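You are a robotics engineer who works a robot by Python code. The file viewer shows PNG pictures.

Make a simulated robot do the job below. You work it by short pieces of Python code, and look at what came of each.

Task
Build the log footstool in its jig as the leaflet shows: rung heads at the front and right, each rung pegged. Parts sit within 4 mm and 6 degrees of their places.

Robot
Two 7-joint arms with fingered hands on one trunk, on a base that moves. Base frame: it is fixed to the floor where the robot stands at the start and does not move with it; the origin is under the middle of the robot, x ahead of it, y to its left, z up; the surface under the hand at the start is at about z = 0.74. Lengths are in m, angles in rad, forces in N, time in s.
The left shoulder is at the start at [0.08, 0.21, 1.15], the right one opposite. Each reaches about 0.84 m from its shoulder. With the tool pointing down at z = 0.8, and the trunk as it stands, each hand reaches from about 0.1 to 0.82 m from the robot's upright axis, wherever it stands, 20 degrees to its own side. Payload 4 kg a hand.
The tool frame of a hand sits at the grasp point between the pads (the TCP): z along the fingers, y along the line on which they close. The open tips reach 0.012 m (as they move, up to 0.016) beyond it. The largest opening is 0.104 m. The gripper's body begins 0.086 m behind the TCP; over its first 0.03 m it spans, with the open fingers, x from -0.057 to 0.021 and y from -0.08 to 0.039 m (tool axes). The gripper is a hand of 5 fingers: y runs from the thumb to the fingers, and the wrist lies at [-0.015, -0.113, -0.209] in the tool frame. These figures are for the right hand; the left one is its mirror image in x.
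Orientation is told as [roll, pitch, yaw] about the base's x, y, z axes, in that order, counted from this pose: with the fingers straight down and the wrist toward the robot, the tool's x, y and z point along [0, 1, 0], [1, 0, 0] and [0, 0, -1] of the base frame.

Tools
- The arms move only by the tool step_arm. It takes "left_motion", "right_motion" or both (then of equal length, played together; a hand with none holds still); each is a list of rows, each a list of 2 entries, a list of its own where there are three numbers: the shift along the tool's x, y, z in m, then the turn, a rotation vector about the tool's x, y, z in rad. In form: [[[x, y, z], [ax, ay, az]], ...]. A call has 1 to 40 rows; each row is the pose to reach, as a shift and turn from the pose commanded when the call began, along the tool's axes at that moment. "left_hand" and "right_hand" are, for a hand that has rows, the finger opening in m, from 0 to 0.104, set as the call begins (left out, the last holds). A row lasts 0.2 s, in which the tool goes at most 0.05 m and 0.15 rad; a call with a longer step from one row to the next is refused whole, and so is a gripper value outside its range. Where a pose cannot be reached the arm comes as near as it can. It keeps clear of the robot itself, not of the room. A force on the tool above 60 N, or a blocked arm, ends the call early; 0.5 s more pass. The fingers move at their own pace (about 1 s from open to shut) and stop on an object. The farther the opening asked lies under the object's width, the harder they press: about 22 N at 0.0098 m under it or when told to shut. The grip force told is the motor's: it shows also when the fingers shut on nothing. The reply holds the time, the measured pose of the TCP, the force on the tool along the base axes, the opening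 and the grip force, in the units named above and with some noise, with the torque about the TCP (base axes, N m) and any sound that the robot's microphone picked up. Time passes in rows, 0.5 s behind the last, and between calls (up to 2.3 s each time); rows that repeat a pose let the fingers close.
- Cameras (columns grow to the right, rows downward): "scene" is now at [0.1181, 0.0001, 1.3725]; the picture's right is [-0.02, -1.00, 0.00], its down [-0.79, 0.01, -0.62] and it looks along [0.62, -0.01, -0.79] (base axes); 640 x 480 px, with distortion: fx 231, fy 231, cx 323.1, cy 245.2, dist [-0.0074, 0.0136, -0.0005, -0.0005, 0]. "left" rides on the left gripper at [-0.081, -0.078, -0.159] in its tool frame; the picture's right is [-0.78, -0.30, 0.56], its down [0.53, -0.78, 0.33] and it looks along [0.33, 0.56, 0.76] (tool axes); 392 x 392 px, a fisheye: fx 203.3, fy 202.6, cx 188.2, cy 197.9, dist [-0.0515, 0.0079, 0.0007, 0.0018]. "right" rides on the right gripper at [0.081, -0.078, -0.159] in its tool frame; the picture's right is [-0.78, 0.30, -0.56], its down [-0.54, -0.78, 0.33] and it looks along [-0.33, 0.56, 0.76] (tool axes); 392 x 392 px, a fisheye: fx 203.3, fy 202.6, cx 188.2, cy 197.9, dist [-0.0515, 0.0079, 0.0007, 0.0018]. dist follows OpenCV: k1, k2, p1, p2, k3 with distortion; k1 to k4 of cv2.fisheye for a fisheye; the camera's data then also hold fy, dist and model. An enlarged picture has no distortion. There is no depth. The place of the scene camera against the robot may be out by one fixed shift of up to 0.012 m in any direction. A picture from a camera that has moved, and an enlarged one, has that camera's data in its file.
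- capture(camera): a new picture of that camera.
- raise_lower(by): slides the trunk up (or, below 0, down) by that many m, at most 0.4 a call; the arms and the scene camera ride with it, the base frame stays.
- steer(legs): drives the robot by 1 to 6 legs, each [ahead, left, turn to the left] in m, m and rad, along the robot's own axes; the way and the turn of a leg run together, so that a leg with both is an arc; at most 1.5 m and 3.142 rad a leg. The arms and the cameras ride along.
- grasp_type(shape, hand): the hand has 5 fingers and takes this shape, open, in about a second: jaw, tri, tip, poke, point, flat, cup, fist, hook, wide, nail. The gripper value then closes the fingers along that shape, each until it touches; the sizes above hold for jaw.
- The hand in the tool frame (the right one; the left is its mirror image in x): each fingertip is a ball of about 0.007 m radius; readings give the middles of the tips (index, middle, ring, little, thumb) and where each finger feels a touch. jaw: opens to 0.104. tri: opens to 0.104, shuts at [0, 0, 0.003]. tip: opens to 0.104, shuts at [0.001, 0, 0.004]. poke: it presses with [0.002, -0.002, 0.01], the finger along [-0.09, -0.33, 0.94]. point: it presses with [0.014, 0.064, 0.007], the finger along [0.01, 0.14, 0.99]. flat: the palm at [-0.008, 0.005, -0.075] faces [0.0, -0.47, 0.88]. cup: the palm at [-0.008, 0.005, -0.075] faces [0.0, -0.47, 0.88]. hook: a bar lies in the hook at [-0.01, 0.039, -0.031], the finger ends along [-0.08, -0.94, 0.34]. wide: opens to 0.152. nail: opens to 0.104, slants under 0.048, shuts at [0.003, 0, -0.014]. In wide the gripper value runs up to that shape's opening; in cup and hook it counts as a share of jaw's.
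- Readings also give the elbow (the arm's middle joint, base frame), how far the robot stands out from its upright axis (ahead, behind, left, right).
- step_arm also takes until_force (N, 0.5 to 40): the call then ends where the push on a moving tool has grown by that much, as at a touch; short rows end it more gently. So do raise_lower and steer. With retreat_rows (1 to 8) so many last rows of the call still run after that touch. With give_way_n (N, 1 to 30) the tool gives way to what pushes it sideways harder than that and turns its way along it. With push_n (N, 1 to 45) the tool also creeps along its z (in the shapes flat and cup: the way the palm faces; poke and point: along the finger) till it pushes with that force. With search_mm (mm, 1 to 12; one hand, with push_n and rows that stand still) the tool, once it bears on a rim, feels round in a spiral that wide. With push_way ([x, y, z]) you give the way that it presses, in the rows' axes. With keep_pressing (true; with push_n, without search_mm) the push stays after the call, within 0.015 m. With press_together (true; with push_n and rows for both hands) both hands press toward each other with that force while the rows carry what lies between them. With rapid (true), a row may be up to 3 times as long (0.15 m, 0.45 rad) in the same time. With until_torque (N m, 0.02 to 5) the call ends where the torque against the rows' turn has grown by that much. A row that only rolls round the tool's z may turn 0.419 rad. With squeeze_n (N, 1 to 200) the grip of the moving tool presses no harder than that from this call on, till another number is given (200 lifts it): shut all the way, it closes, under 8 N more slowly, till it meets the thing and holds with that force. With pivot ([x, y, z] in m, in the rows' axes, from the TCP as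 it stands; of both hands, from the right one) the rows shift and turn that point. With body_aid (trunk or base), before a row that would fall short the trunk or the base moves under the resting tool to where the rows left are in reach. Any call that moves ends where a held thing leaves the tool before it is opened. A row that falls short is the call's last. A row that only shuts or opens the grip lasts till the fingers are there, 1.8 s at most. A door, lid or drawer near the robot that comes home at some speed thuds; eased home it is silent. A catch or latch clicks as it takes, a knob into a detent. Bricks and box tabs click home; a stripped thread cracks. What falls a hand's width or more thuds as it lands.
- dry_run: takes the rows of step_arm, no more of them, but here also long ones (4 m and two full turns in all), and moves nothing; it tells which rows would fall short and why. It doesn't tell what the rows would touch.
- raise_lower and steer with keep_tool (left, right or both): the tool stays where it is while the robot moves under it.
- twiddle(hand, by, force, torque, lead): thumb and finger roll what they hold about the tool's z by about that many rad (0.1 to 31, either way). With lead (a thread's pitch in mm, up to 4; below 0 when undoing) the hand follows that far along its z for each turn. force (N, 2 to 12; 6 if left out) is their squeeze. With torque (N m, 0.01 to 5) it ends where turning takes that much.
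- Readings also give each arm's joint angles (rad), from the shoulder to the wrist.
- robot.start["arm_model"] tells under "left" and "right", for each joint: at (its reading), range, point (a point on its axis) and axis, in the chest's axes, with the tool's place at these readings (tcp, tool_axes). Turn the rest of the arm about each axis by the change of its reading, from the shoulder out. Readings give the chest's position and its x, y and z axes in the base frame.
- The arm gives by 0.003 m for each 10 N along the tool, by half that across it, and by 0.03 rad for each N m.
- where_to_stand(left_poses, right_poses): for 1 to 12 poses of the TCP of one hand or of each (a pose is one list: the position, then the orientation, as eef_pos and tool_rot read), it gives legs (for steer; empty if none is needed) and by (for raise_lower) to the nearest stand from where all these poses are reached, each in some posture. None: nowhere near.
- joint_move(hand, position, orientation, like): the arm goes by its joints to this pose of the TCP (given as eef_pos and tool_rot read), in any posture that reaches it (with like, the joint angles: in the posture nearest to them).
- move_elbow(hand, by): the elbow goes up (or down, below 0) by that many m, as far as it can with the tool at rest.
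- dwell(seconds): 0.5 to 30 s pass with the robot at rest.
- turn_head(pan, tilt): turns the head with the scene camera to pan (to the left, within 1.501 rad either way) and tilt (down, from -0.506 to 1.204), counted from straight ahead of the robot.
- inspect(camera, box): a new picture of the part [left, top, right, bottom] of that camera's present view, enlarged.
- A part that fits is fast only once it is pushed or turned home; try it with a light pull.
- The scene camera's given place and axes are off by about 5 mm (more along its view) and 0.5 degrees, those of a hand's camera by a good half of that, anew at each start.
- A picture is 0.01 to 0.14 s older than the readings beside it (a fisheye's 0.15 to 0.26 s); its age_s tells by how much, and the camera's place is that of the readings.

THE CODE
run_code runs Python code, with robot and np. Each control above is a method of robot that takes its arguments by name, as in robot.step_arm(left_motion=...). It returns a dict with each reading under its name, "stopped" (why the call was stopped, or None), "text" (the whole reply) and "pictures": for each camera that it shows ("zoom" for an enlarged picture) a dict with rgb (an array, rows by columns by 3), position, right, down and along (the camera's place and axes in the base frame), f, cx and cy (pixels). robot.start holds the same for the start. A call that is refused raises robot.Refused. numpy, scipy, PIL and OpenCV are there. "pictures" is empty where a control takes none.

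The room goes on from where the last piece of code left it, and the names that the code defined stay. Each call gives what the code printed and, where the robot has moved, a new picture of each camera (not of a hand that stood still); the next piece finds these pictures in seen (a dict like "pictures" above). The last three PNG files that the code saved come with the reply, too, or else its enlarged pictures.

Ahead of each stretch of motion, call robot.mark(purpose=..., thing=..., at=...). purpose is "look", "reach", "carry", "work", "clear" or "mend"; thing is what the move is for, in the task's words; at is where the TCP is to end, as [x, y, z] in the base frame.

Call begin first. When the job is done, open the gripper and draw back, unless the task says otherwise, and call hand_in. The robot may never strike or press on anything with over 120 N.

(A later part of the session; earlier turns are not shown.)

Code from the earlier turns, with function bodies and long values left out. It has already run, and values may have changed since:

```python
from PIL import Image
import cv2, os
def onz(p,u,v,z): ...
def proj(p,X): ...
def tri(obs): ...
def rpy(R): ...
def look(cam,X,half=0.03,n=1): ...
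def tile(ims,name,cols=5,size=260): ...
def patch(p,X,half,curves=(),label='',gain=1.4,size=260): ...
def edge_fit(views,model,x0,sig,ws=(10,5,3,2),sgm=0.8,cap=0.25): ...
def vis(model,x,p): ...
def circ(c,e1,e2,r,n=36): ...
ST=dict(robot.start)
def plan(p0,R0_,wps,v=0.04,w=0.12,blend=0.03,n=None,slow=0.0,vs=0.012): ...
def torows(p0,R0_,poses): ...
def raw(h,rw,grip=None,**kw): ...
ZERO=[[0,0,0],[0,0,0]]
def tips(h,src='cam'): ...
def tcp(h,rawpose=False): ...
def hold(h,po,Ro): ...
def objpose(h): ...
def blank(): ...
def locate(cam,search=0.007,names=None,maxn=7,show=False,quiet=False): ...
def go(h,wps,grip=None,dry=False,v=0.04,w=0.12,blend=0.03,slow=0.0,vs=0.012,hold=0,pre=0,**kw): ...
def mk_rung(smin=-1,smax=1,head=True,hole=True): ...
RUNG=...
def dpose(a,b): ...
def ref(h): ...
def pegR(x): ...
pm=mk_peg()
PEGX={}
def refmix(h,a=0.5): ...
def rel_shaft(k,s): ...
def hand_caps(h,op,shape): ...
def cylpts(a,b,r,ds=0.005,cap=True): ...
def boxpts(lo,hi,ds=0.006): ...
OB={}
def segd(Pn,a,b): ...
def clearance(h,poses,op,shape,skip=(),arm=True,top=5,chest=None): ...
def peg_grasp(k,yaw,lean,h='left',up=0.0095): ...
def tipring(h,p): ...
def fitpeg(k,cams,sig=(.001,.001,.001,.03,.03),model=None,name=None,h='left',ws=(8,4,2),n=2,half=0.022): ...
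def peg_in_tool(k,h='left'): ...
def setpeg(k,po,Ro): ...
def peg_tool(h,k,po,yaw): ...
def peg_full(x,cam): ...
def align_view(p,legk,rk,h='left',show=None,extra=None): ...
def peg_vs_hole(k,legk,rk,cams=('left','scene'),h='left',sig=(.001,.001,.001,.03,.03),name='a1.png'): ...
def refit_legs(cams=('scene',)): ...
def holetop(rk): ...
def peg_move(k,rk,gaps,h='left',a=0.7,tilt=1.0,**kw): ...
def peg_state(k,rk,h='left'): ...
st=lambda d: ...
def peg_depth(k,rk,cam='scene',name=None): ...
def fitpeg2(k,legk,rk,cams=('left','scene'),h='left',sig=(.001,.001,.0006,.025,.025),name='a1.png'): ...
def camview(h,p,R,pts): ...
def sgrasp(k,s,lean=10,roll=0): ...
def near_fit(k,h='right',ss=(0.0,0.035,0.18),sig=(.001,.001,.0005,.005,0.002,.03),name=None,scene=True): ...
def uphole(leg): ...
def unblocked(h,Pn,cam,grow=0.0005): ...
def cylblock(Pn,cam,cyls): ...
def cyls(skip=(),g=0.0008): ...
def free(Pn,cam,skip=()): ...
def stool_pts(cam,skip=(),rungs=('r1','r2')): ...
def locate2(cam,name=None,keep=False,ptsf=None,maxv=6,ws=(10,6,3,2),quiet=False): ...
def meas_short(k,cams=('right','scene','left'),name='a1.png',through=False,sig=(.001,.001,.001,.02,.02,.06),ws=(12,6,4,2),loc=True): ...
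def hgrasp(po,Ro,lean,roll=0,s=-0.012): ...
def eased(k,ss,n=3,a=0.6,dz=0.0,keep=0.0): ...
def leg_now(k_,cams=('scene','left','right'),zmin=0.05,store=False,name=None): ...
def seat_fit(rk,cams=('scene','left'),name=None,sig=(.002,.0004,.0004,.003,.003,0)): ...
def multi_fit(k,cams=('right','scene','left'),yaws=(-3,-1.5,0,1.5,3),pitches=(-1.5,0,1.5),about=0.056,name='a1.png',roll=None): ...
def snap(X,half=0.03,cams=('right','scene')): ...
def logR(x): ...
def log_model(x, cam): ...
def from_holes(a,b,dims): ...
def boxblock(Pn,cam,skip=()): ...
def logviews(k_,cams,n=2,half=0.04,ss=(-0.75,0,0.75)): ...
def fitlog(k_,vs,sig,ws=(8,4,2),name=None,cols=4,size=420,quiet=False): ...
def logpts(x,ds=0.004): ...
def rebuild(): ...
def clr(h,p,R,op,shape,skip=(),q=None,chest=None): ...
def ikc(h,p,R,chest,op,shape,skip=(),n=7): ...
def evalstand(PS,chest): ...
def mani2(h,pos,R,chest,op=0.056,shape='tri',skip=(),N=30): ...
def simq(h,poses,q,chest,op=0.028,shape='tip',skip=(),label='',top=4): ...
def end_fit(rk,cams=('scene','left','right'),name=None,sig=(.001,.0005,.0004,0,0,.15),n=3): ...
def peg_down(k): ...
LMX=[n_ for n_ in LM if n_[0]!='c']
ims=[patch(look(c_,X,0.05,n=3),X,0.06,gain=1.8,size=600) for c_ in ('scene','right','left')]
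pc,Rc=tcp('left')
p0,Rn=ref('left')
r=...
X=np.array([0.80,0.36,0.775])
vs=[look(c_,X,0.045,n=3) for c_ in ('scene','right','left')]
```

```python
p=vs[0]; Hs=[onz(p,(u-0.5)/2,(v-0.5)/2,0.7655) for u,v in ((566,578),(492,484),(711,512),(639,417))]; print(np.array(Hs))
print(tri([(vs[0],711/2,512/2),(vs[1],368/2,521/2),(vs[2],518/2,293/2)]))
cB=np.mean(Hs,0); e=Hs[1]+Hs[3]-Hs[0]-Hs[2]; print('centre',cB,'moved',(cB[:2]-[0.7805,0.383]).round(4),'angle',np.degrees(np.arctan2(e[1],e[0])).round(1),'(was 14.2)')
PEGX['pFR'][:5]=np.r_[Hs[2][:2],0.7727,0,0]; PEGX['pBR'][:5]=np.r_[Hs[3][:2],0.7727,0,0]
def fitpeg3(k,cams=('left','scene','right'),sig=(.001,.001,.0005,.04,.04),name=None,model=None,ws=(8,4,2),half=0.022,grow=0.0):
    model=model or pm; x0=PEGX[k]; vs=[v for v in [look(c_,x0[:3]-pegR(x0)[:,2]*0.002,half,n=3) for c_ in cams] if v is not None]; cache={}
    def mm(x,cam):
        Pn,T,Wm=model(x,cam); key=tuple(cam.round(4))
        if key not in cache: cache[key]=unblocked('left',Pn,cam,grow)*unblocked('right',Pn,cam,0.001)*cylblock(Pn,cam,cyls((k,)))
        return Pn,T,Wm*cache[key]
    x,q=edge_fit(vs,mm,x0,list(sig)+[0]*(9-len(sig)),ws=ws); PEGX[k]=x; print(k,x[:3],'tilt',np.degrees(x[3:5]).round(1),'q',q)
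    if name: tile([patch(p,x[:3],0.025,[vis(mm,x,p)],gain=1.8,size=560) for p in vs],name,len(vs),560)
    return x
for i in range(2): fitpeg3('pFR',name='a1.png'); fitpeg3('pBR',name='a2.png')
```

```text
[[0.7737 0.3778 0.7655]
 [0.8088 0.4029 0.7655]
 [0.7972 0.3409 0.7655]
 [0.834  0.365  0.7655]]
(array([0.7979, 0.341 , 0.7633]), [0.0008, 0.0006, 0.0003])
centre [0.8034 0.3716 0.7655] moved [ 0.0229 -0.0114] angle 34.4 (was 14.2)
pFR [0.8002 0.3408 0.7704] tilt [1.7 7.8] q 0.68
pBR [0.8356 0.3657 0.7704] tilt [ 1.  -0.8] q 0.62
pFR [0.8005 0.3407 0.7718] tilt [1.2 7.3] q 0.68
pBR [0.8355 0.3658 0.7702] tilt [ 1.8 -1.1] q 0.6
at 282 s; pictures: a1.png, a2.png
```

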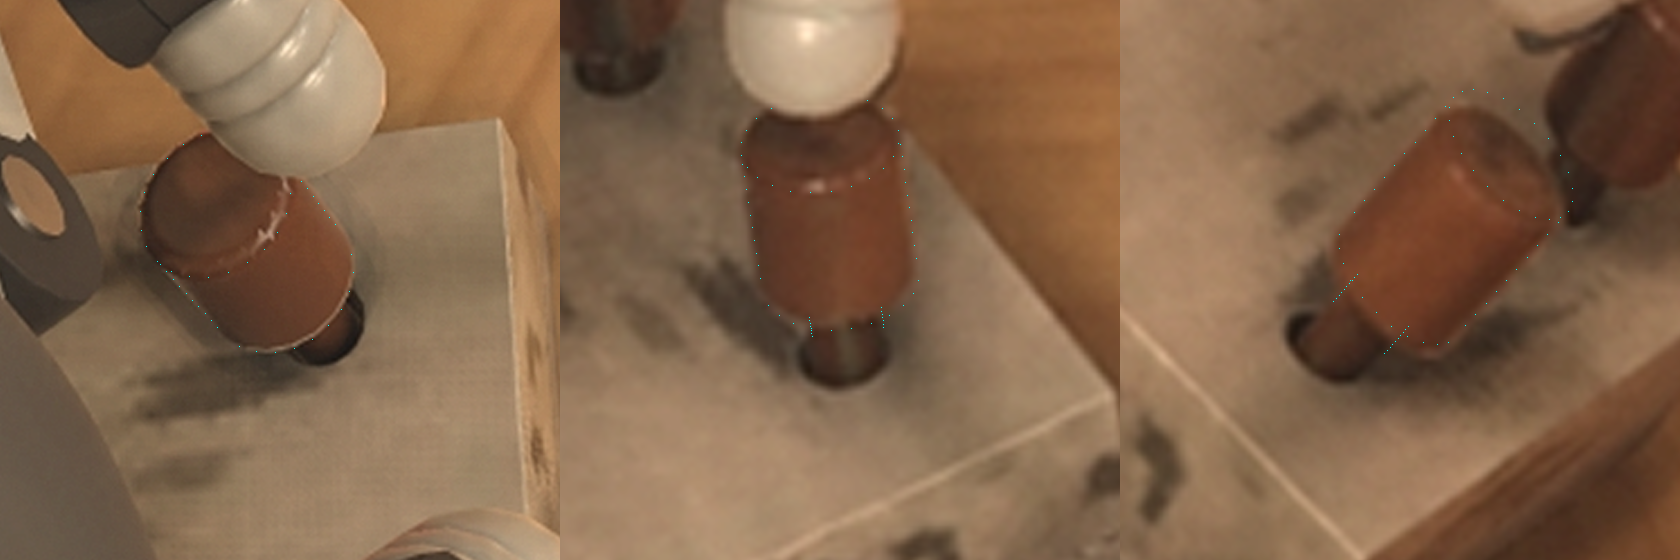

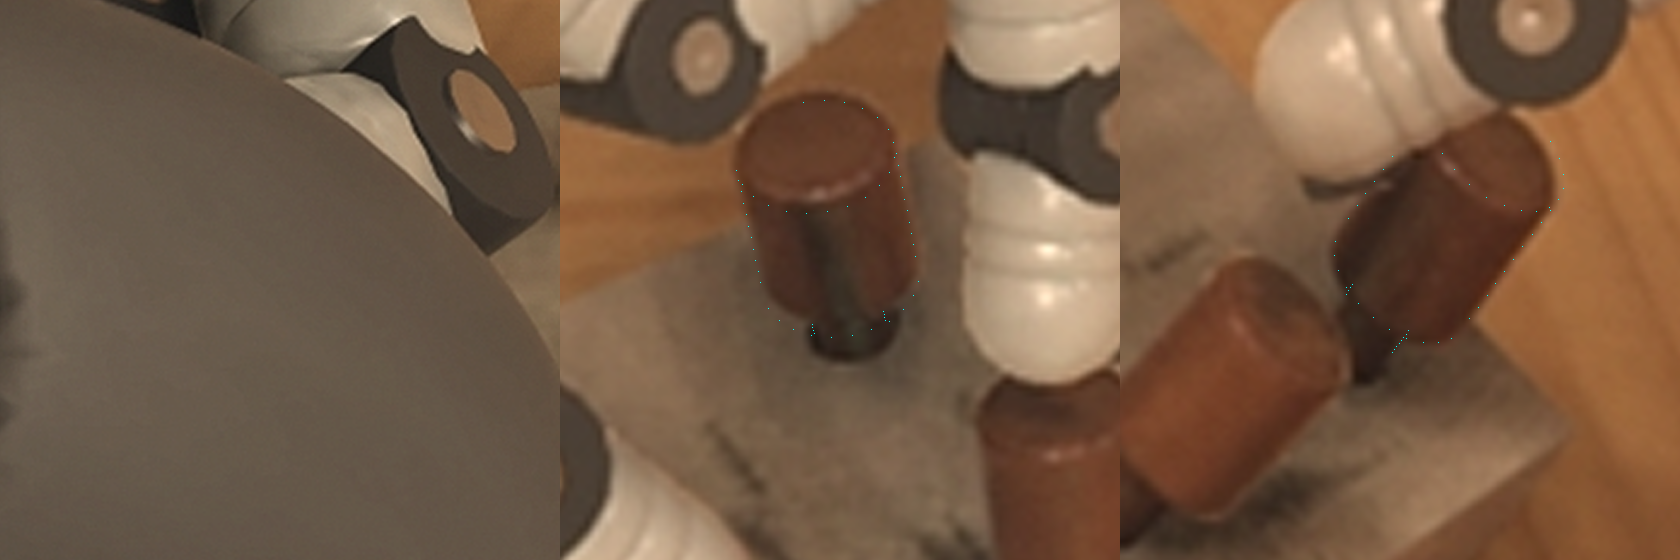

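```python
PEGX['pBR'][2]=0.772; eB=np.array([np.cos(np.radians(34.4)),np.sin(np.radians(34.4)),0]); fB=np.cross([0,0,1],eB)
OB['block']=np.array([np.r_[cB[:2],0]+eB*a+fB*b+[0,0,z] for a in np.linspace(-.04,.04,14) for b in np.linspace(-.04,.04,14) for z in (0.748,0.756,0.764)])
rebuild()
for k_ in ('pFR','pBR'):
    for yaw in (-5,-15,-25,-35):
        pg,Rg=peg_grasp(k_,yaw,20); simq('left',plan(*ref('left'),[(pg-Rg[:,2]*0.03,Rg),(pg,Rg)]),ST['left_joint angles'],ST['chest position'],skip=(k_,'table')+(('pFR',) if k_=='pBR' else ()),label=f'{k_} {yaw}')
blank()
```

```text
pFR -5 9 rows err 0.0001 margin 0.61 q [ 0.55  1.17 -1.54  0.93  1.34 -0.64  0.37] el [0.43 0.57 1.03] [(0, 'leg1', 'forearm', 8), (9, 'block', 'tip0', 8), (9, 'pBR', 'finger0', 8), (22, 'tray', 'finger0', 8)]
pFR -15 7 rows err 0.0001 margin 0.61 q [ 0.51  1.15 -1.43  0.8   1.55 -0.73 -0.04] el [0.44 0.56 1.03] [(9, 'block', 'tip0', 6), (12, 'leg1', 'forearm', 6), (15, 'pBR', 'tip0', 5), (21, 'tray', 'finger0', 6)]
pFR -25 6 rows err 0.0001 margin 0.59 q [ 0.43  1.15 -1.32  0.63  1.7  -0.86 -0.39] el [0.45 0.54 1.03] [(9, 'block', 'tip0', 5), (14, 'pBR', 'curl2', 5), (19, 'leg1', 'forearm', 5), (21, 'tray', 'finger0', 5)]
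pFR -35 4 rows err 0.0002 margin 0.35 q [ 0.31  1.19 -1.23  0.39  1.82 -1.01 -0.71] el [0.47 0.51 1.03] [(10, 'block', 'thumbtip', 3), (13, 'pBR', 'curl2', 3), (18, 'leg1', 'forearm', 3), (24, 'tray', 'finger0', 3)]
pBR -5 9 rows err 0.0002 margin 0.6 q [ 0.45  1.18 -1.43  0.67  1.52 -0.67  0.09] el [0.45 0.55 1.03] [(10, 'block', 'thumbtip', 8), (19, 'leg1', 'forearm', 8), (27, 'tray', 'tip0', 8), (65, 'leg2', 'forearm', 8)]
pBR -15 7 rows err 0.0002 margin 0.45 q [ 0.37  1.19 -1.31  0.49  1.7  -0.79 -0.31] el [0.46 0.53 1.03] [(10, 'block', 'thumbtip', 6), (23, 'tray', 'tip0', 6), (24, 'leg1', 'forearm', 6), (50, 'leg2', 'upperarm', 6)]
pBR -25 6 rows err 0.0002 margin 0.14 q [ 0.23  1.24 -1.19  0.17  1.84 -0.95 -0.7 ] el [0.48 0.49 1.05] [(9, 'block', 'tip0', 5), (20, 'leg1', 'forearm', 5), (20, 'tray', 'tip0', 5), (34, 'leg2', 'upperarm', 5)]
pBR -35 5 rows err 0.124 margin 0.0 q [ 0.06  1.33 -1.11  0.03  1.94 -1.14 -1.06] el [0.5  0.44 1.07] [(10, 'block', 'thumbtip', 4), (16, 'tray', 'tip0', 4), (23, 'leg1', 'forearm', 4), (42, 'leg2', 'upperarm', 4)]
at 282 s; pictures: scene, a1.png
```

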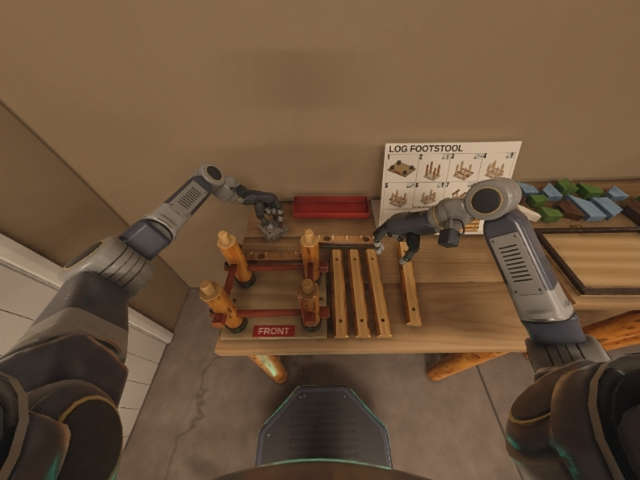

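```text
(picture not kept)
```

```python
k='pFR'; pg,Rg=peg_grasp(k,-25,20)
robot.mark(purpose='mend',thing='third peg, grasp anew',at=list(map(float,pg)))
go('left',[(pg-Rg[:,2]*0.018+[-0.001,0,0],Rg)],hold=3)
locate('left',names=LMX); locate('scene',quiet=True); locate('right',quiet=True)
fitpeg3(k,sig=(.001,.001,.0003,.03,.03),name='a1.png',grow=-0.001); d=peg_in_tool(k)
```

```text
t 283.6 stopped: None
left tcp [0.8037 0.3484 0.7982] [-19.9   0.1 -24.7] read [0.8034, 0.3491, 0.7979] F [0.3, 0.5, -0.3] M [0.0, 0.04, 0.0] w 0.0273 gf 0.1 
   q [0.45, 1.183, -1.339, 0.665, 1.707, -0.876, -0.361] el [0.4466, 0.5517, 1.0357] chest [0.1304, 0.2012, 1.1502]
  > left joints allow a turn about the tool's z of: [0.349, -1.571]
  located left ['b1L', 'b1R', 'b2L', 's1b', 's2b', 's3b'] [-1.5 -1.2  1.5] [-1.4  2.1 -0.9] err [0.05 0.01 0.04 0.05 0.05 0.11]
    tcp [0.8019 0.3468 0.7995] minus given [-1.8 -1.6  1.3] minus read [-1.5 -2.3  1.6] rot-read [-1.6  1.3 -2.6]
pFR [0.8004 0.3409 0.7725] tilt [2.4 6.4] q 0.78
pinch point off (tool) mm [ 0.5  3.  15.2]
at 284 s; pictures: scene, left, a1.png
```

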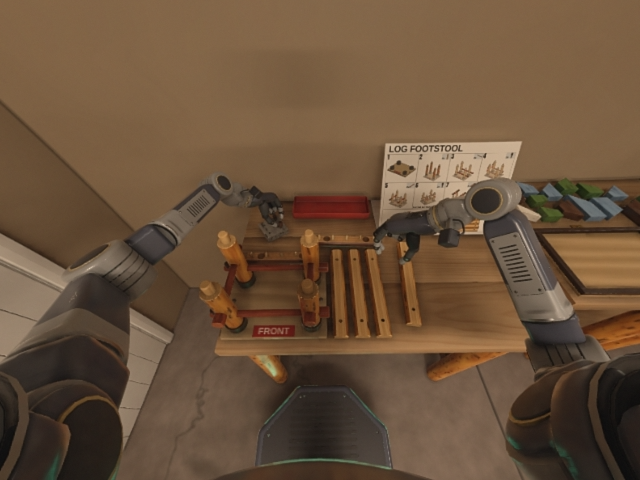

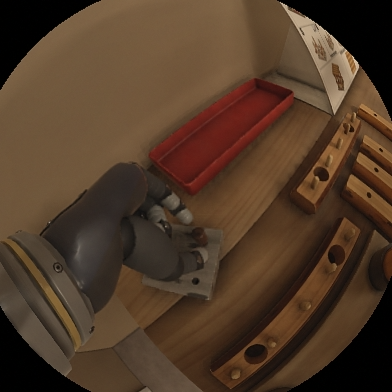

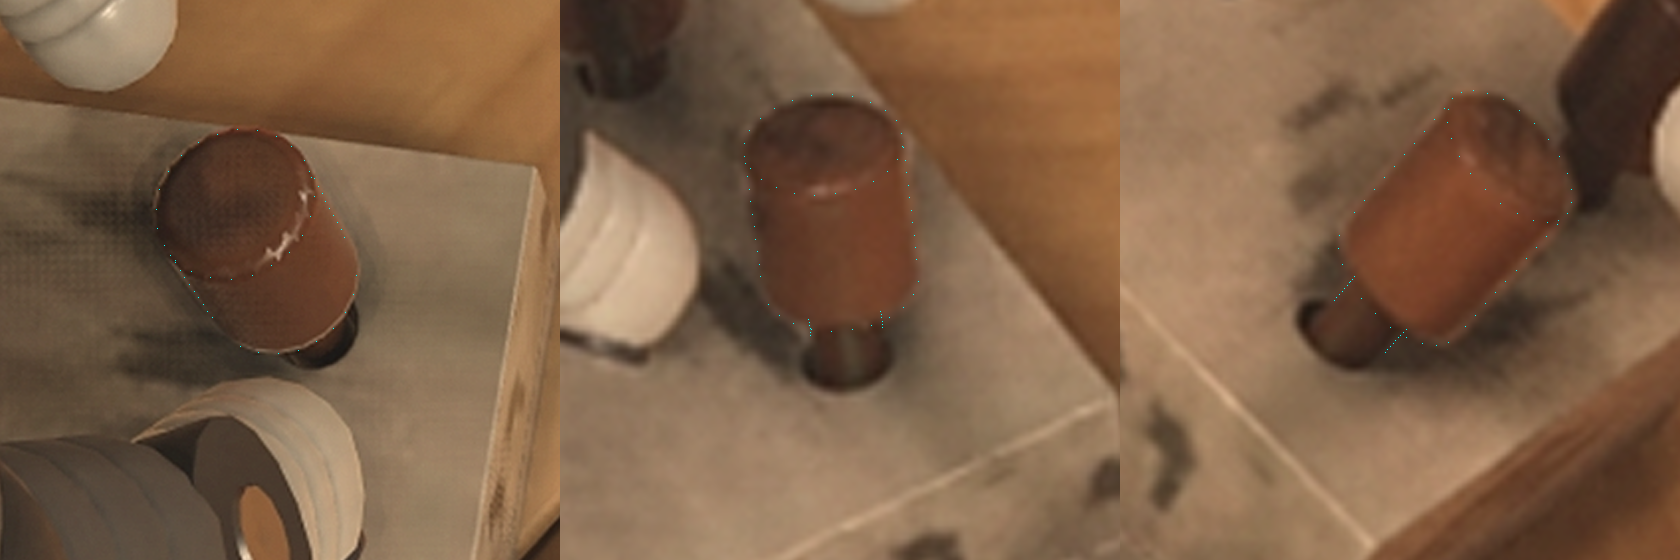

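```python
pc,Rc=tcp('left'); p0,Rn=refmix('left',0.2); print(dpose(tcp('left'),ref('left')))
tgt=pc+Rc@(d+[0.0002,-0.0024,0])
raw('left',torows(p0,Rn,[(p0+(tgt-p0)*f,Rn) for f in (0.35,0.75,1,1,1,1)]))
locate('left',names=LMX); locate('scene',quiet=True); locate('right',quiet=True)
fitpeg3(k,sig=(.001,.001,.0001,.005,.005),name='a1.png',grow=-0.001); d=peg_in_tool(k); print(ST['left_fingertips'][0],ST['left_fingertips'][4],dpose(tcp('left'),ref('left')))
```

```text
(array([-1.1,  0.2, -1.7]), array([-0.3,  2.5,  6.2]))
t 284.9 stopped: None
left tcp [0.8022 0.3442 0.7842] [-20.    0.1 -24.8] read [0.8025, 0.3452, 0.7829] F [0.1, 0.4, -0.1] M [-0.02, 0.02, 0.0] w 0.0273 gf 0.0 
   q [0.428, 1.159, -1.326, 0.63, 1.707, -0.859, -0.393] el [0.4442, 0.5432, 1.0262] chest [0.1304, 0.2011, 1.1502]
  > left joints allow a turn about the tool's z of: [0.349, -1.571]
  located left ['b1L', 'b1R', 'b2L', 's1b', 's2b'] [-0.3 -0.7  0.7] [-0.6 -0.3 -0.3] err [0.02 0.02 0.03 0.01 0.03]
    tcp [0.8019 0.3434 0.7849] minus given [-0.3 -0.8  0.7] minus read [-0.6 -1.8  2. ] rot-read [-2.   0.5 -2.6]
pFR [0.8003 0.3411 0.7725] tilt [2.9 6.6] q 0.65
pinch point off (tool) mm [-1.6  1.3  0.5]
[0.0001, 0.0219, 0.0047] [0.0001, -0.0219, 0.0029] (array([-0.4,  0.8, -1.7]), array([0.5, 2.3, 6. ]))
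at 285 s; pictures: scene, left, a1.png
```

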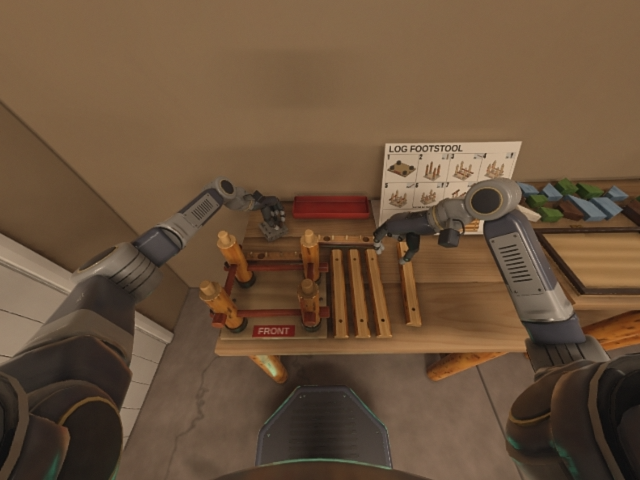

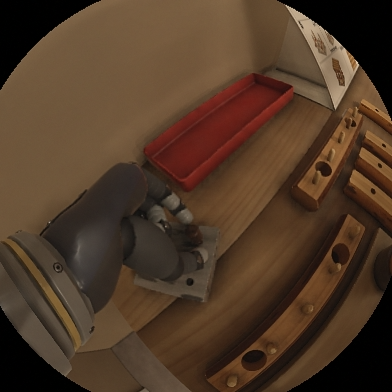

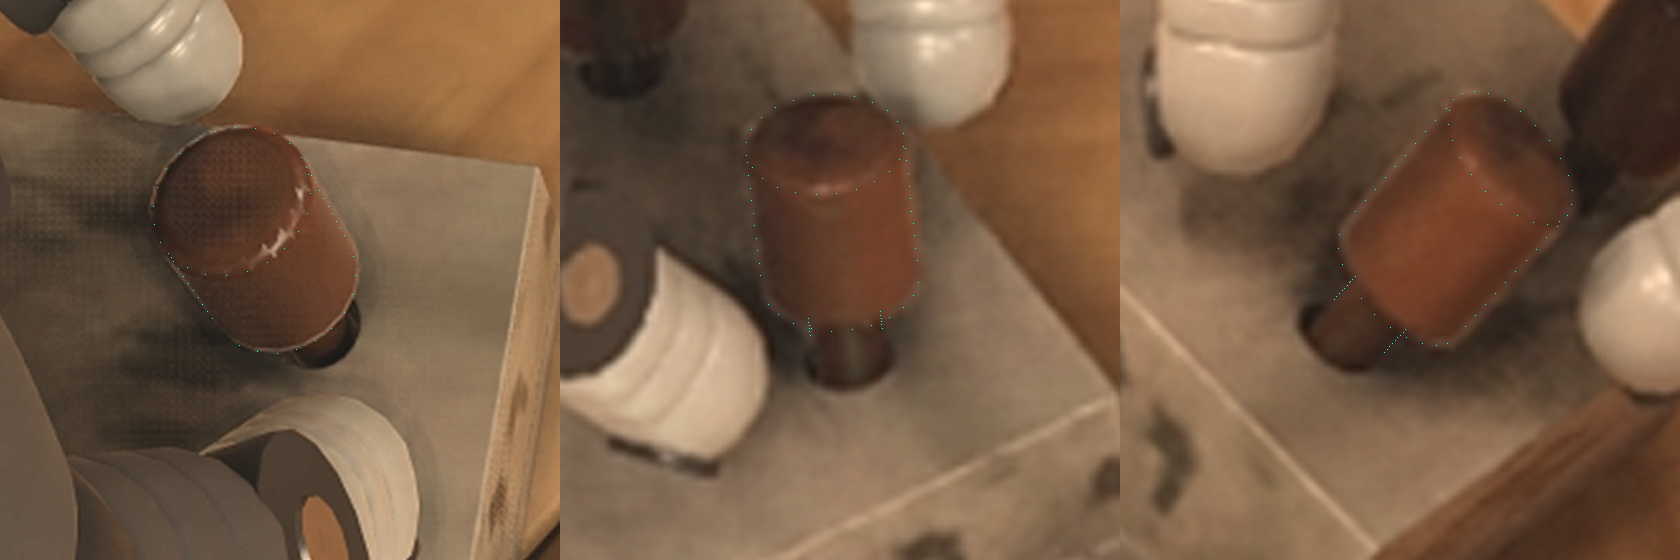

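```python
def fit_tips(h,cams,name=None,idx=(0,4)):
    T=tips(h); pc,Rc=tcp(h); vs=[v for v in [look(c_,T[list(idx)].mean(0),0.03,n=3) for c_ in cams] if v is not None]; out=[];cur=[[] for v in vs]
    for i in idx:
        ax=Rc@(np.array([0,-0.72,0.69]) if i!=4 else np.array([0,0.4,0.92]))
        def mm(x,cam):
            v=x[:3]-cam; v/=np.linalg.norm(v); e1=np.cross(v,[0.1,0.2,1]); e1/=np.linalg.norm(e1); Pn,Tn,D=circ(x[:3],e1,np.cross(v,e1),x[3],40)
            return Pn,Tn,(D@ax>-0.05)*cylblock(Pn,cam,cyls())*1.0
        x,q=edge_fit(vs,mm,np.r_[T[i],0.0068],[.001,.001,.001,.0002],ws=(8,4,2)); out.append(x[:3]); print('tip',i,'seen-model (tool) mm',(Rc.T@(x[:3]-T[i])*1000).round(1),'r',x[3].round(4),q)
        for c_,v in zip(cur,vs): c_.append(vis(mm,x,v))
    if name: tile([patch(v,T[list(idx)].mean(0),0.032,c_,gain=1.7,size=560) for v,c_ in zip(vs,cur)],name,len(vs),560)
    return np.array(out)
Tt=fit_tips('left',('left','scene','right'),'a1.png'); x=PEGX[k]; pc,Rc=tcp('left')
u=Tt[0]-Tt[1]; u/=np.linalg.norm(u); mid=Tt.mean(0); c=x[:3]+pegR(x)[:,2]*(mid[2]-x[2]); w=np.cross([0,0,1],u)
print('peg from the middle of the tips: along',((c-mid)@u*1000).round(1),'sideways',((c-mid)@w*1000).round(1),'height on head',((mid[2]-x[2])*1000).round(1),'line tilt',np.degrees(np.arcsin(u[2])).round(1))
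```

```text
tip 0 seen-model (tool) mm [ 0.1 -1.1 -0.7] r 0.0068 0.89
tip 4 seen-model (tool) mm [-0.2 -0.1  0.8] r 0.0073 0.86
peg from the middle of the tips: along 1.1 sideways -1.5 height on head 8.8 line tilt -0.7
at 285 s; pictures: a1.png
```

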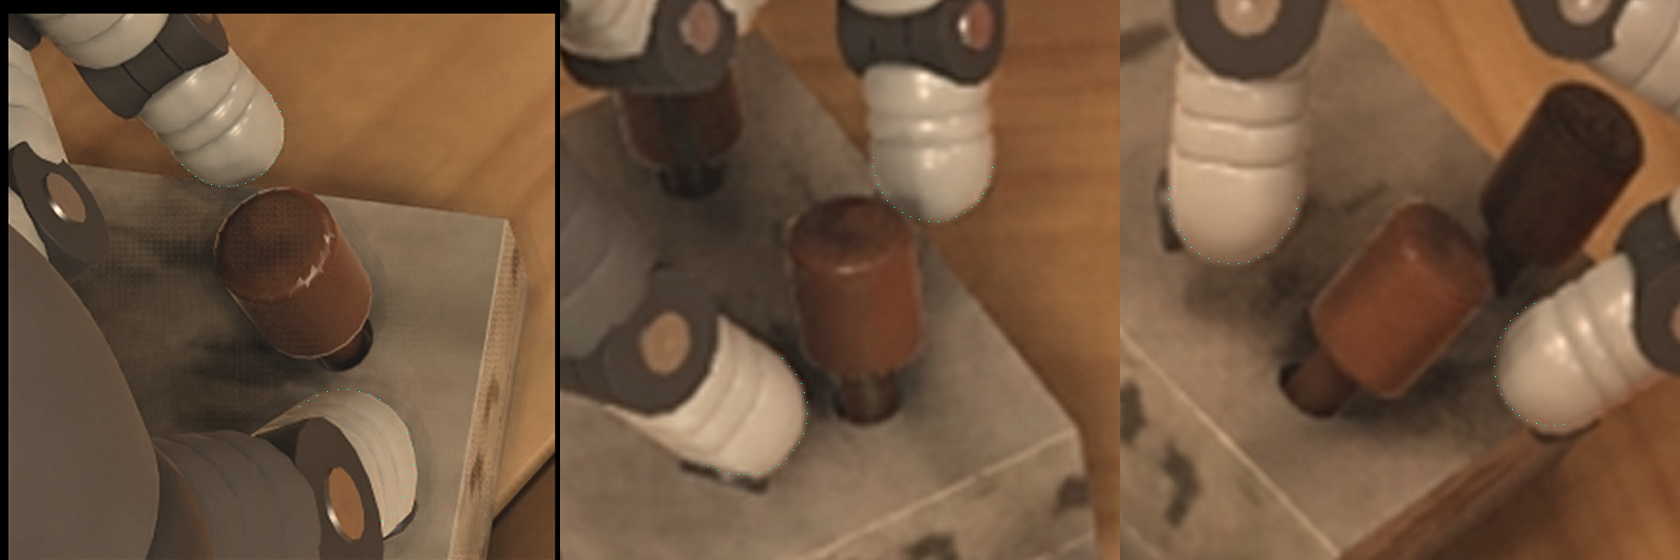

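```python
def peg_rel(k,name='a1.png'):
    locate('left',names=LMX,quiet=True); locate('scene',quiet=True); locate('right',quiet=True)
    fitpeg3(k,sig=(.0005,.0005,.0001,.005,.005),grow=-0.001); d=peg_in_tool(k)
    Tt=fit_tips('left',('left','scene','right'),name); x=PEGX[k]; u=Tt[0]-Tt[1]; u/=np.linalg.norm(u); mid=Tt.mean(0); c=x[:3]+pegR(x)[:,2]*(mid[2]-x[2]); w=np.cross([0,0,1],u)
    print('peg from the middle of the tips: along',((c-mid)@u*1000).round(1),'sideways',((c-mid)@w*1000).round(1),'height on head',((mid[2]-x[2])*1000).round(1),'tracking',dpose(tcp('left'),ref('left'))[0])
    return (c-mid)@u,(c-mid)@w,mid[2]-x[2],u,w
sh=-0.0016*w-0.0009*u
raw('left',[[list(map(float,Rc.T@sh)),[0,0,0]]]*4)
a_,s_,h_,u,w=peg_rel(k)
```

```text
t 285.8 stopped: None
left tcp [0.8004 0.3436 0.7839] [-20.    0.1 -24.8] read [0.8, 0.3439, 0.7837] F [-0.3, -0.6, 0.7] M [0.01, 0.03, 0.03] w 0.0273 gf 0.1 
   q [0.436, 1.157, -1.332, 0.651, 1.698, -0.855, -0.375] el [0.4454, 0.5444, 1.0254] chest [0.1304, 0.2011, 1.1502]
  > left joints allow a turn about the tool's z of: [0.349, -1.571]
pFR [0.8003 0.341  0.7725] tilt [3.  6.7] q 0.68
pinch point off (tool) mm [1.  2.7 0. ]
tip 0 seen-model (tool) mm [ 0.2 -0.9 -0.4] r 0.0069 0.92
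tip 4 seen-model (tool) mm [-0.1 -0.3  0.5] r 0.0076 0.86
peg from the middle of the tips: along 2.6 sideways 0.9 height on head 9.2 tracking [-1.4  0.5 -1. ]
at 286 s; pictures: scene, a1.png
```

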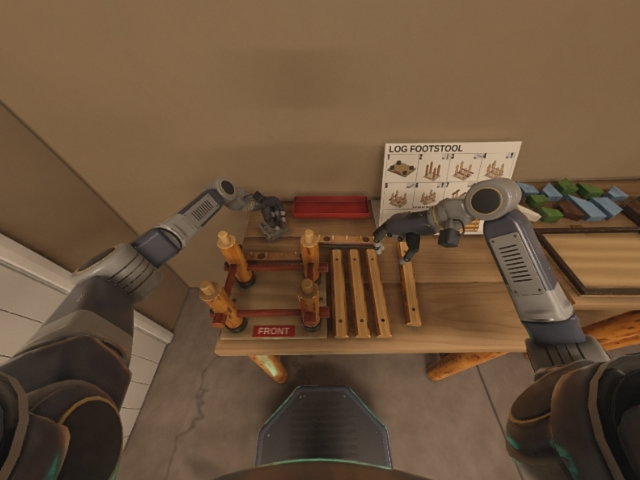

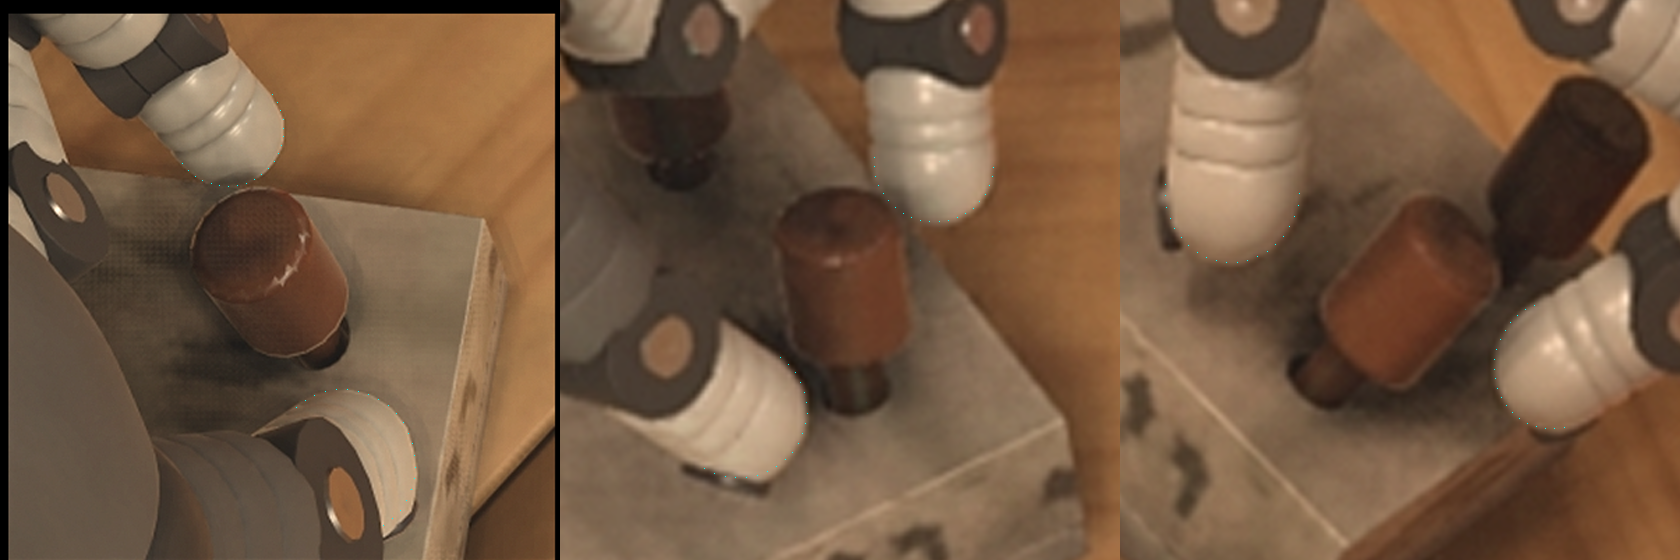

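```python
r=raw('left',[ZERO]*6,grip=0.0,squeeze_n=7.5); print(r['left_fingertips'][0],r['left_fingertips'][4])
locate('left',names=LMX,quiet=True); locate('scene',quiet=True); locate('right',quiet=True)
PEGX[k][:5]=[0.7985,0.3415,0.7727,0.01,0.03]
fitpeg3(k,sig=(.001,.001,.0003,.04,.04),name='a1.png',grow=-0.001); d=peg_in_tool(k)
```

```text
t 288.2 stopped: None
left tcp [0.8004 0.3436 0.7841] [-20.    0.1 -24.8] read [0.8, 0.344, 0.7838] F [0.5, -0.2, -0.3] M [0.01, 0.02, 0.0] w 0.0099 gf 7.8 
   q [0.436, 1.157, -1.332, 0.651, 1.698, -0.855, -0.377] el [0.446, 0.5479, 1.0263] chest [0.1304, 0.2011, 1.1502]
  > left_touch: [[-0.0012, 0.0066, 0.005], -, -, -, [-0.0002, -0.0067, 0.0036]]
  > left joints allow a turn about the tool's z of: [0.349, -1.571]
[-0.0008, 0.0111, 0.0044] [0.0001, -0.0132, 0.0024]
pFR [0.7988 0.3417 0.7716] tilt [-0.2  6.4] q 0.68
pinch point off (tool) mm [1.7 0.6 0.9]
at 288 s; pictures: scene, left, a1.png
```

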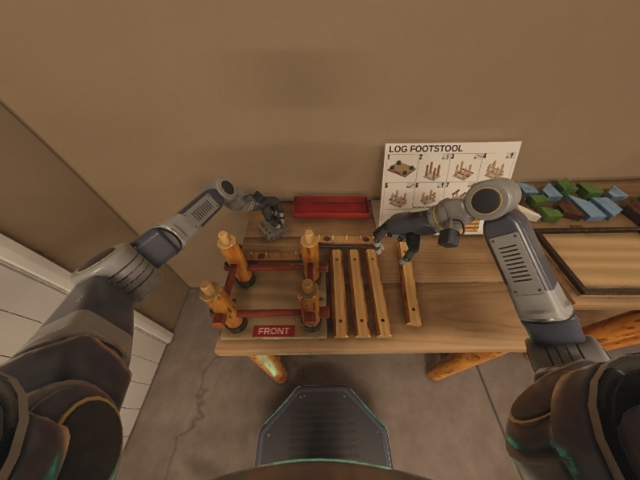

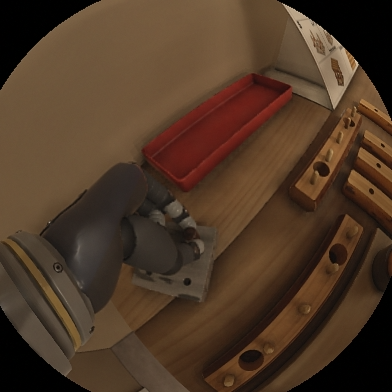

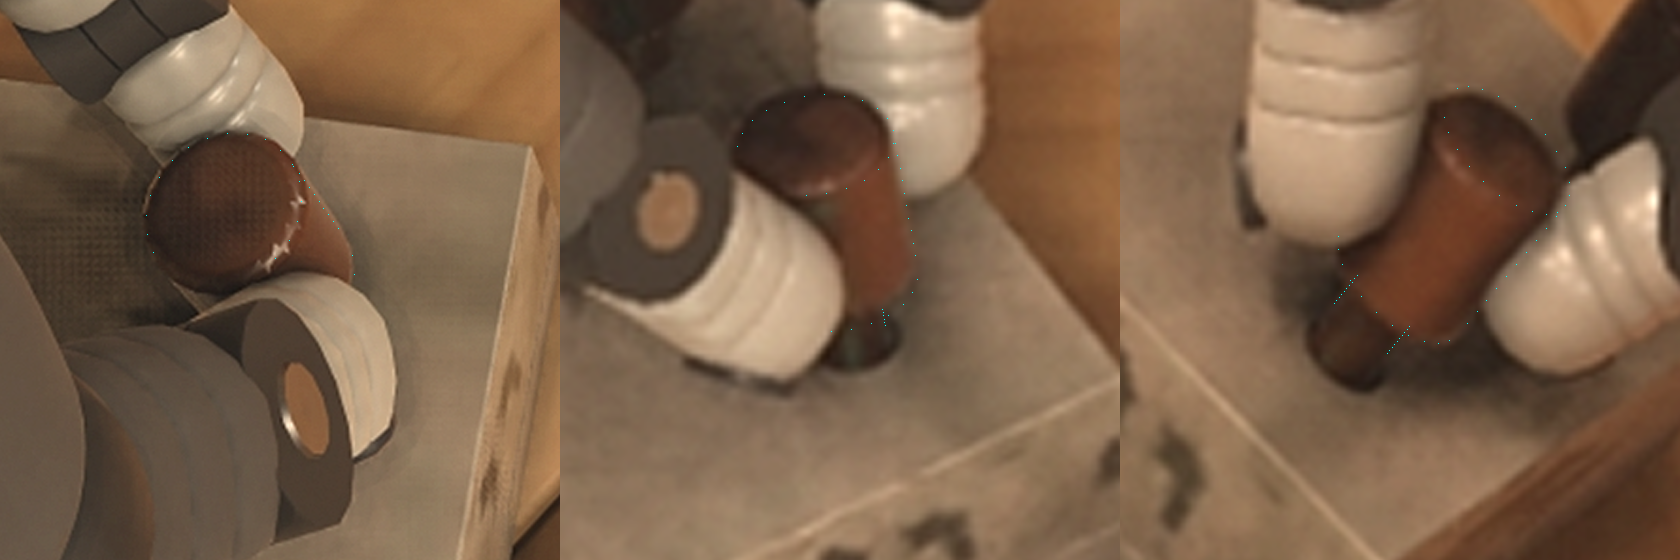

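```python
PEGX[k][:5]=[0.7986,0.3418,0.7727,-0.02,0.03]
fitpeg3(k,sig=(.001,.001,.0001,.03,.03),name='a2.png',grow=0.0005,ws=(5,3,2))
PEGX[k][8]=0.0265; hold('left',PEGX[k][:3],pegR(PEGX[k])); H=holetop('r4')
pt,Rt_=peg_tool('left',k,H+[0.003,0,0.037],-90); pc,Rc=tcp('left'); print(pt,np.degrees(rpy(Rt_)))
wps=[(pc+[0.001,0,0.065],Rc),(pt+[0.045,0.014,0.01],Rt_),(pt,Rt_)]
simq('left',plan(*ref('left'),wps),ST['left_joint angles'],ST['chest position'],0.01,skip=(k,'block','table')); go('left',wps,dry=True)
```

```text
pFR [0.7985 0.3415 0.7727] tilt [-0.8  5. ] q 0.7
[0.6253 0.2259 0.9288] [-17.1636  -4.0751 -90.0982]
 15 rows err 0.0002 margin 0.45 q [ 0.39  1.31 -1.25  1.06  1.93 -1.5  -0.86] el [0.47 0.54 1.07] [(6, 'leg3', 'thumbtip', 14), (24, 'leg1', 'forearm', 0), (24, 'pBR', 'finger0', 0), (34, 'tray', 'finger0', 0)]
15 rows; every row is in reach
at 288 s; pictures: scene, a2.png
```

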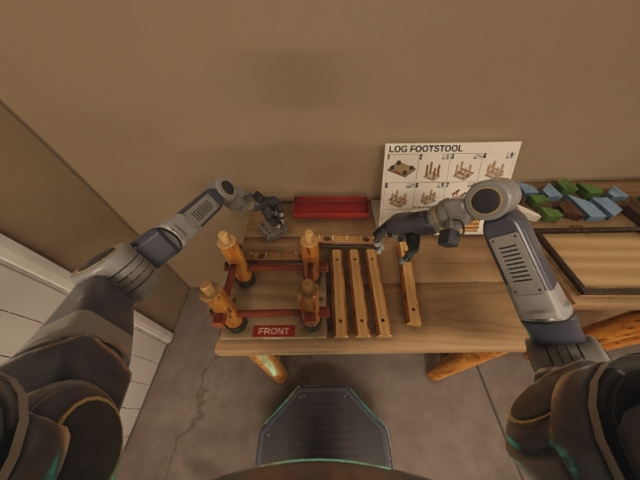

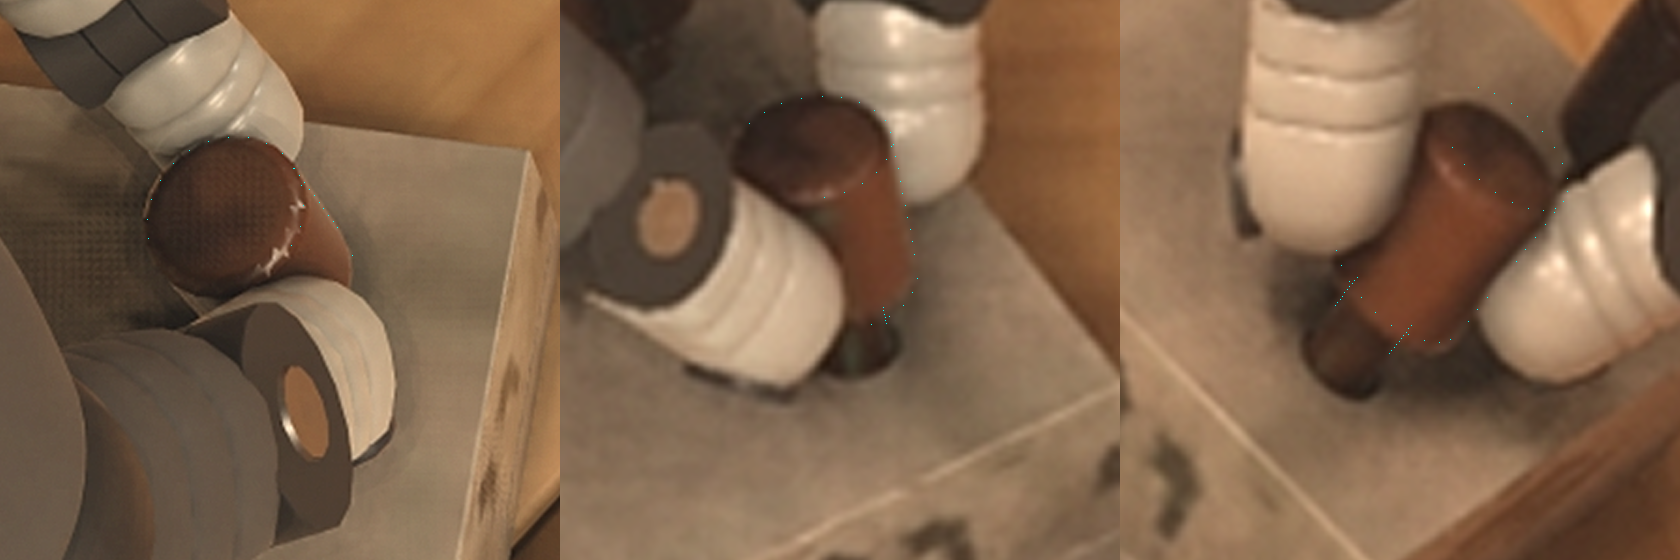

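```python
PEGX[k][3:5]=[-0.01,0.05]; hold('left',PEGX[k][:3],pegR(PEGX[k]))
pt,Rt_=peg_tool('left',k,H+[0.004,0,0.036],-90)
wps=[(pc+[0.001,0,0.065],Rc),(pt+[0.045,0.014,0.01],Rt_),(pt,Rt_)]
robot.mark(purpose='carry',thing='third peg',at=list(map(float,pt-[0.004,0,0.036])))
r=go('left',wps,hold=2,slow=0.02,blend=0.02,squeeze_n=11); print(r['left_fingertips'][0],r['left_fingertips'][4])
def peg_meas(k,rk,name='a1.png',sig=(.001,.001,.0007,.04,.04),ws=(8,4,2),cams=('left','right'),loc=True):
    if loc:
        locate('scene',quiet=True); locate('left',names=LMX,quiet=True); locate2('left',keep=True,ws=(6,3,2)); locate('right',quiet=True); locate2('right',keep=True,ws=(6,3,2))
        po,Ro=objpose('left'); setpeg(k,po,Ro); print('by hand',((po-holetop(rk))*1000).round(1))
    H=holetop(rk); vs=[v for v in [look(c_,(PEGX[k][:3]+H)/2+[0,0,0.004],0.03,n=3) for c_ in cams] if v is not None]; cache={}
    def mm(x,cam):
        Pn,T,Wm=peg_full(x,cam); key=tuple(cam.round(4))
        if key not in cache: cache[key]=unblocked('left',Pn,cam,-0.0003)*cylblock(Pn,cam,cyls((k,),0.0003))
        return Pn,T,Wm*cache[key]*(Pn[:,2]>H[2]+0.0003)
    x,q=edge_fit(vs,mm,PEGX[k],list(sig)+[0]*(9-len(sig)),ws=ws); PEGX[k]=x; tip=x[:3]-pegR(x)[:,2]*x[8]
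    print(k,'head',((x[:3]-H)*1000).round(2),'TIP-HOLE',((tip-H)*1000).round(2),'tilt',np.degrees(x[3:5]).round(1),'q',q)
    hm=mk_rung(smin=RUNG[rk][6]-0.016,head=False)
    if name:
        ims=[]
        for p in vs:
            im=patch(p,(x[:3]+H)/2+[0,0,0.005],0.036,gain=1.7,size=760); uv0=proj(p,(x[:3]+H)/2+[0,0,0.005])[0]; s_=760/(2*0.036*p['f']/(((x[:3]+H)/2+[0,0,0.005]-p['position'])@p['along']))
            for u_,v_ in (proj(p,np.vstack([vis(mm,x,p),vis(hm,RUNG[rk],p)]))-uv0)*s_+380: cv2.circle(im,(int(round(u_)),int(round(v_))),1,(0,255,255),-1)
            ims.append(im)
        tile(ims,name,len(vs),760)
    return x,tip-H
x,d=peg_meas(k,'r4')
```

```text
t 291.9 stopped: None
left tcp [0.6268 0.2266 0.9258] [-18.4  -2.2 -89.7] read [0.6268, 0.2273, 0.9264] F [-0.3, -0.6, -0.2] M [0.0, 0.01, 0.02] w 0.0081 gf 11.1 
   q [0.363, 1.325, -1.267, 1.04, 1.925, -1.506, -0.834] el [0.4686, 0.532, 1.0721] chest [0.1303, 0.2008, 1.1501]
  > left_touch: [[-0.0002, 0.0071, 0.0036], -, -, -, [-0.001, -0.0066, 0.0029]]
  > left joints allow a turn about the tool's z of: [0.698, -3.142]
[-0.0008, 0.0111, 0.0044] [-0.0009, -0.0123, 0.0034]
  located2 left 560 pts 6 views q 0.72 [-3.6 -1.3  2. ] [ 2.6 -3.9 -2. ] ('tcp', array([0.6237, 0.2257, 0.9278]), 'minus read', array([-3.1, -1.6,  1.4]))
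  located2 right 646 pts 6 views q 0.68 [ 0.1  0.5 -0.7] [-2.  1. -1.] ('tcp', array([0.5696, 0.0249, 0.9108]), 'minus read', array([-1.4, -0.5,  0.9]))
by hand [ 1.2  0.2 36. ]
pFR head [ 1.22  0.31 36.99] TIP-HOLE [ 1.81  1.18 10.51] tilt [ 1.9 -1.3] q 0.6
at 292 s; pictures: scene, left, a1.png
```

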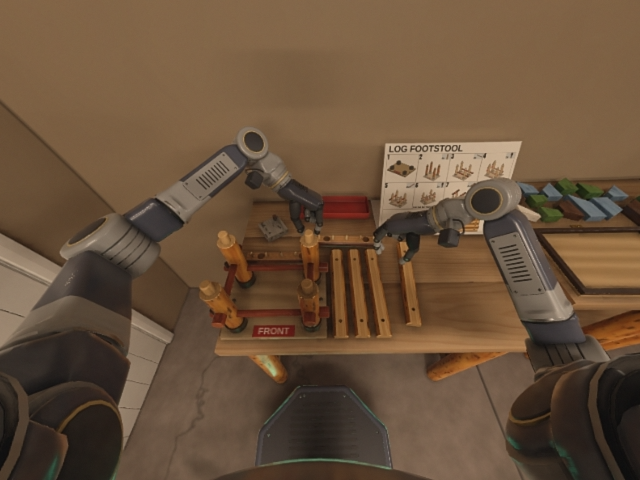

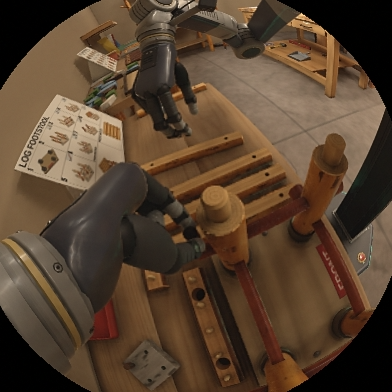

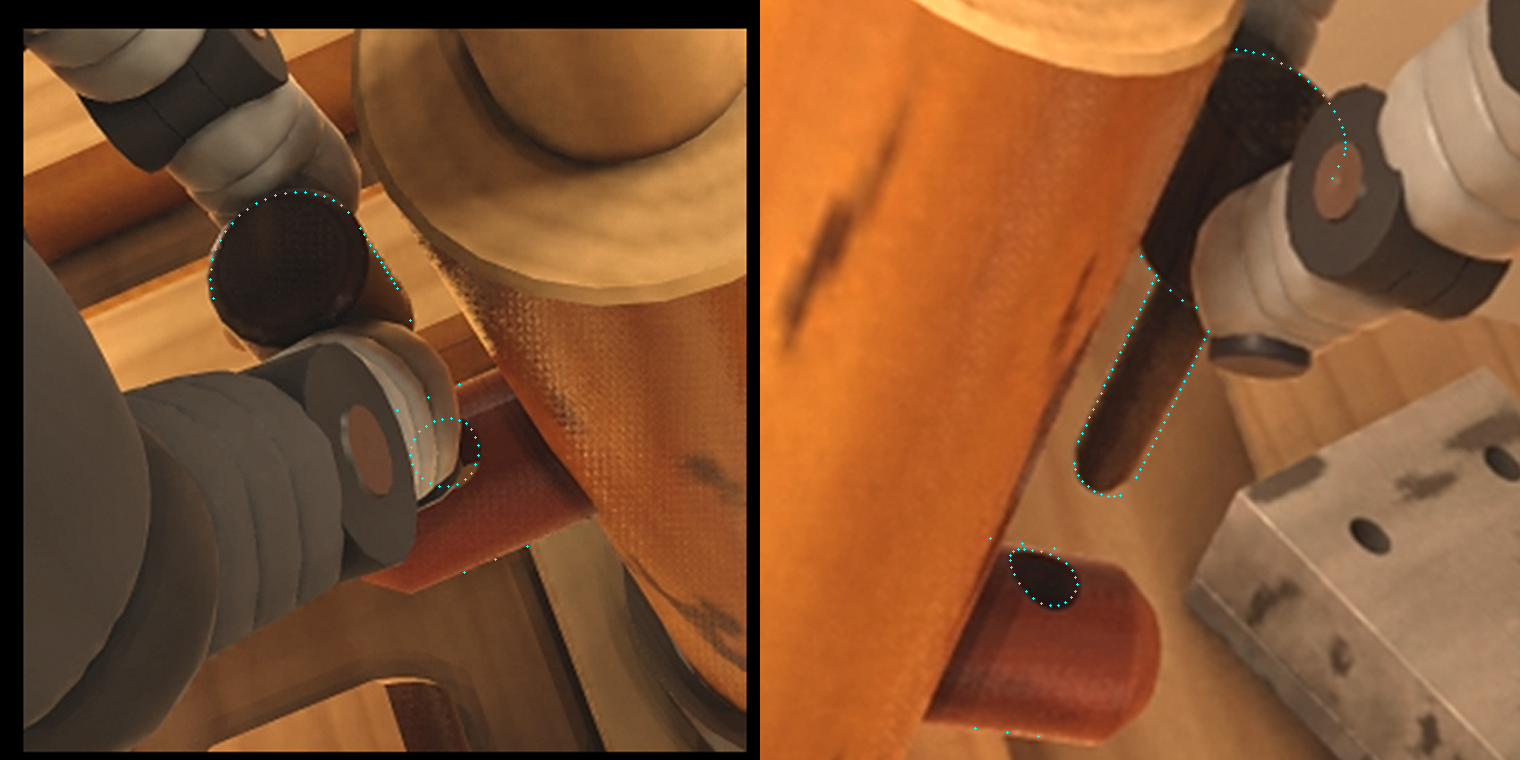

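```python
r=peg_move(k,'r4',[0.007,0.003,0.001,0.001,0.001],tilt=0.5,a=0.5,squeeze_n=13); print(r['left_fingertips'][0],r['left_fingertips'][4])
x,d=peg_meas(k,'r4',sig=(.001,.001,.0007,.025,.025))
```

```text
t 293.0 stopped: None
left tcp [0.6253 0.2261 0.9196] [-19.   -2.7 -89.8] read [0.626, 0.2263, 0.9191] F [-0.1, 0.2, 0.5] M [0.02, -0.03, 0.0] w 0.0081 gf 12.5 
   q [0.36, 1.306, -1.267, 1.025, 1.922, -1.504, -0.85] el [0.4687, 0.5301, 1.0682] chest [0.1303, 0.2009, 1.1501]
  > left_touch: [[-0.0008, 0.0074, 0.0045], -, -, -, [-0.0012, -0.0067, 0.0031]]
  > left joints allow a turn about the tool's z of: [0.698, -3.316]
[-0.0008, 0.0111, 0.0044] [-0.0009, -0.0123, 0.0034]
  located2 left 554 pts 6 views q 0.7 [-2.3 -1.1 -0.4] [ 1.2 -3.5 -0.5] ('tcp', array([0.6236, 0.2252, 0.9192]), 'minus read', array([-2.4, -1.1,  0.1]))
  located2 right 647 pts 6 views q 0.68 [ 0.1  0.5 -0.7] [-2.   1.1 -1. ] ('tcp', array([0.5696, 0.0248, 0.9108]), 'minus read', array([-1.4, -0.6,  0.9]))
by hand [ 1.  -0.3 28.4]
pFR head [ 1.07 -0.51 28.28] TIP-HOLE [ 0.81 -0.21  1.78] tilt [0.7 0.6] q 0.71
at 293 s; pictures: scene, left, a1.png
```

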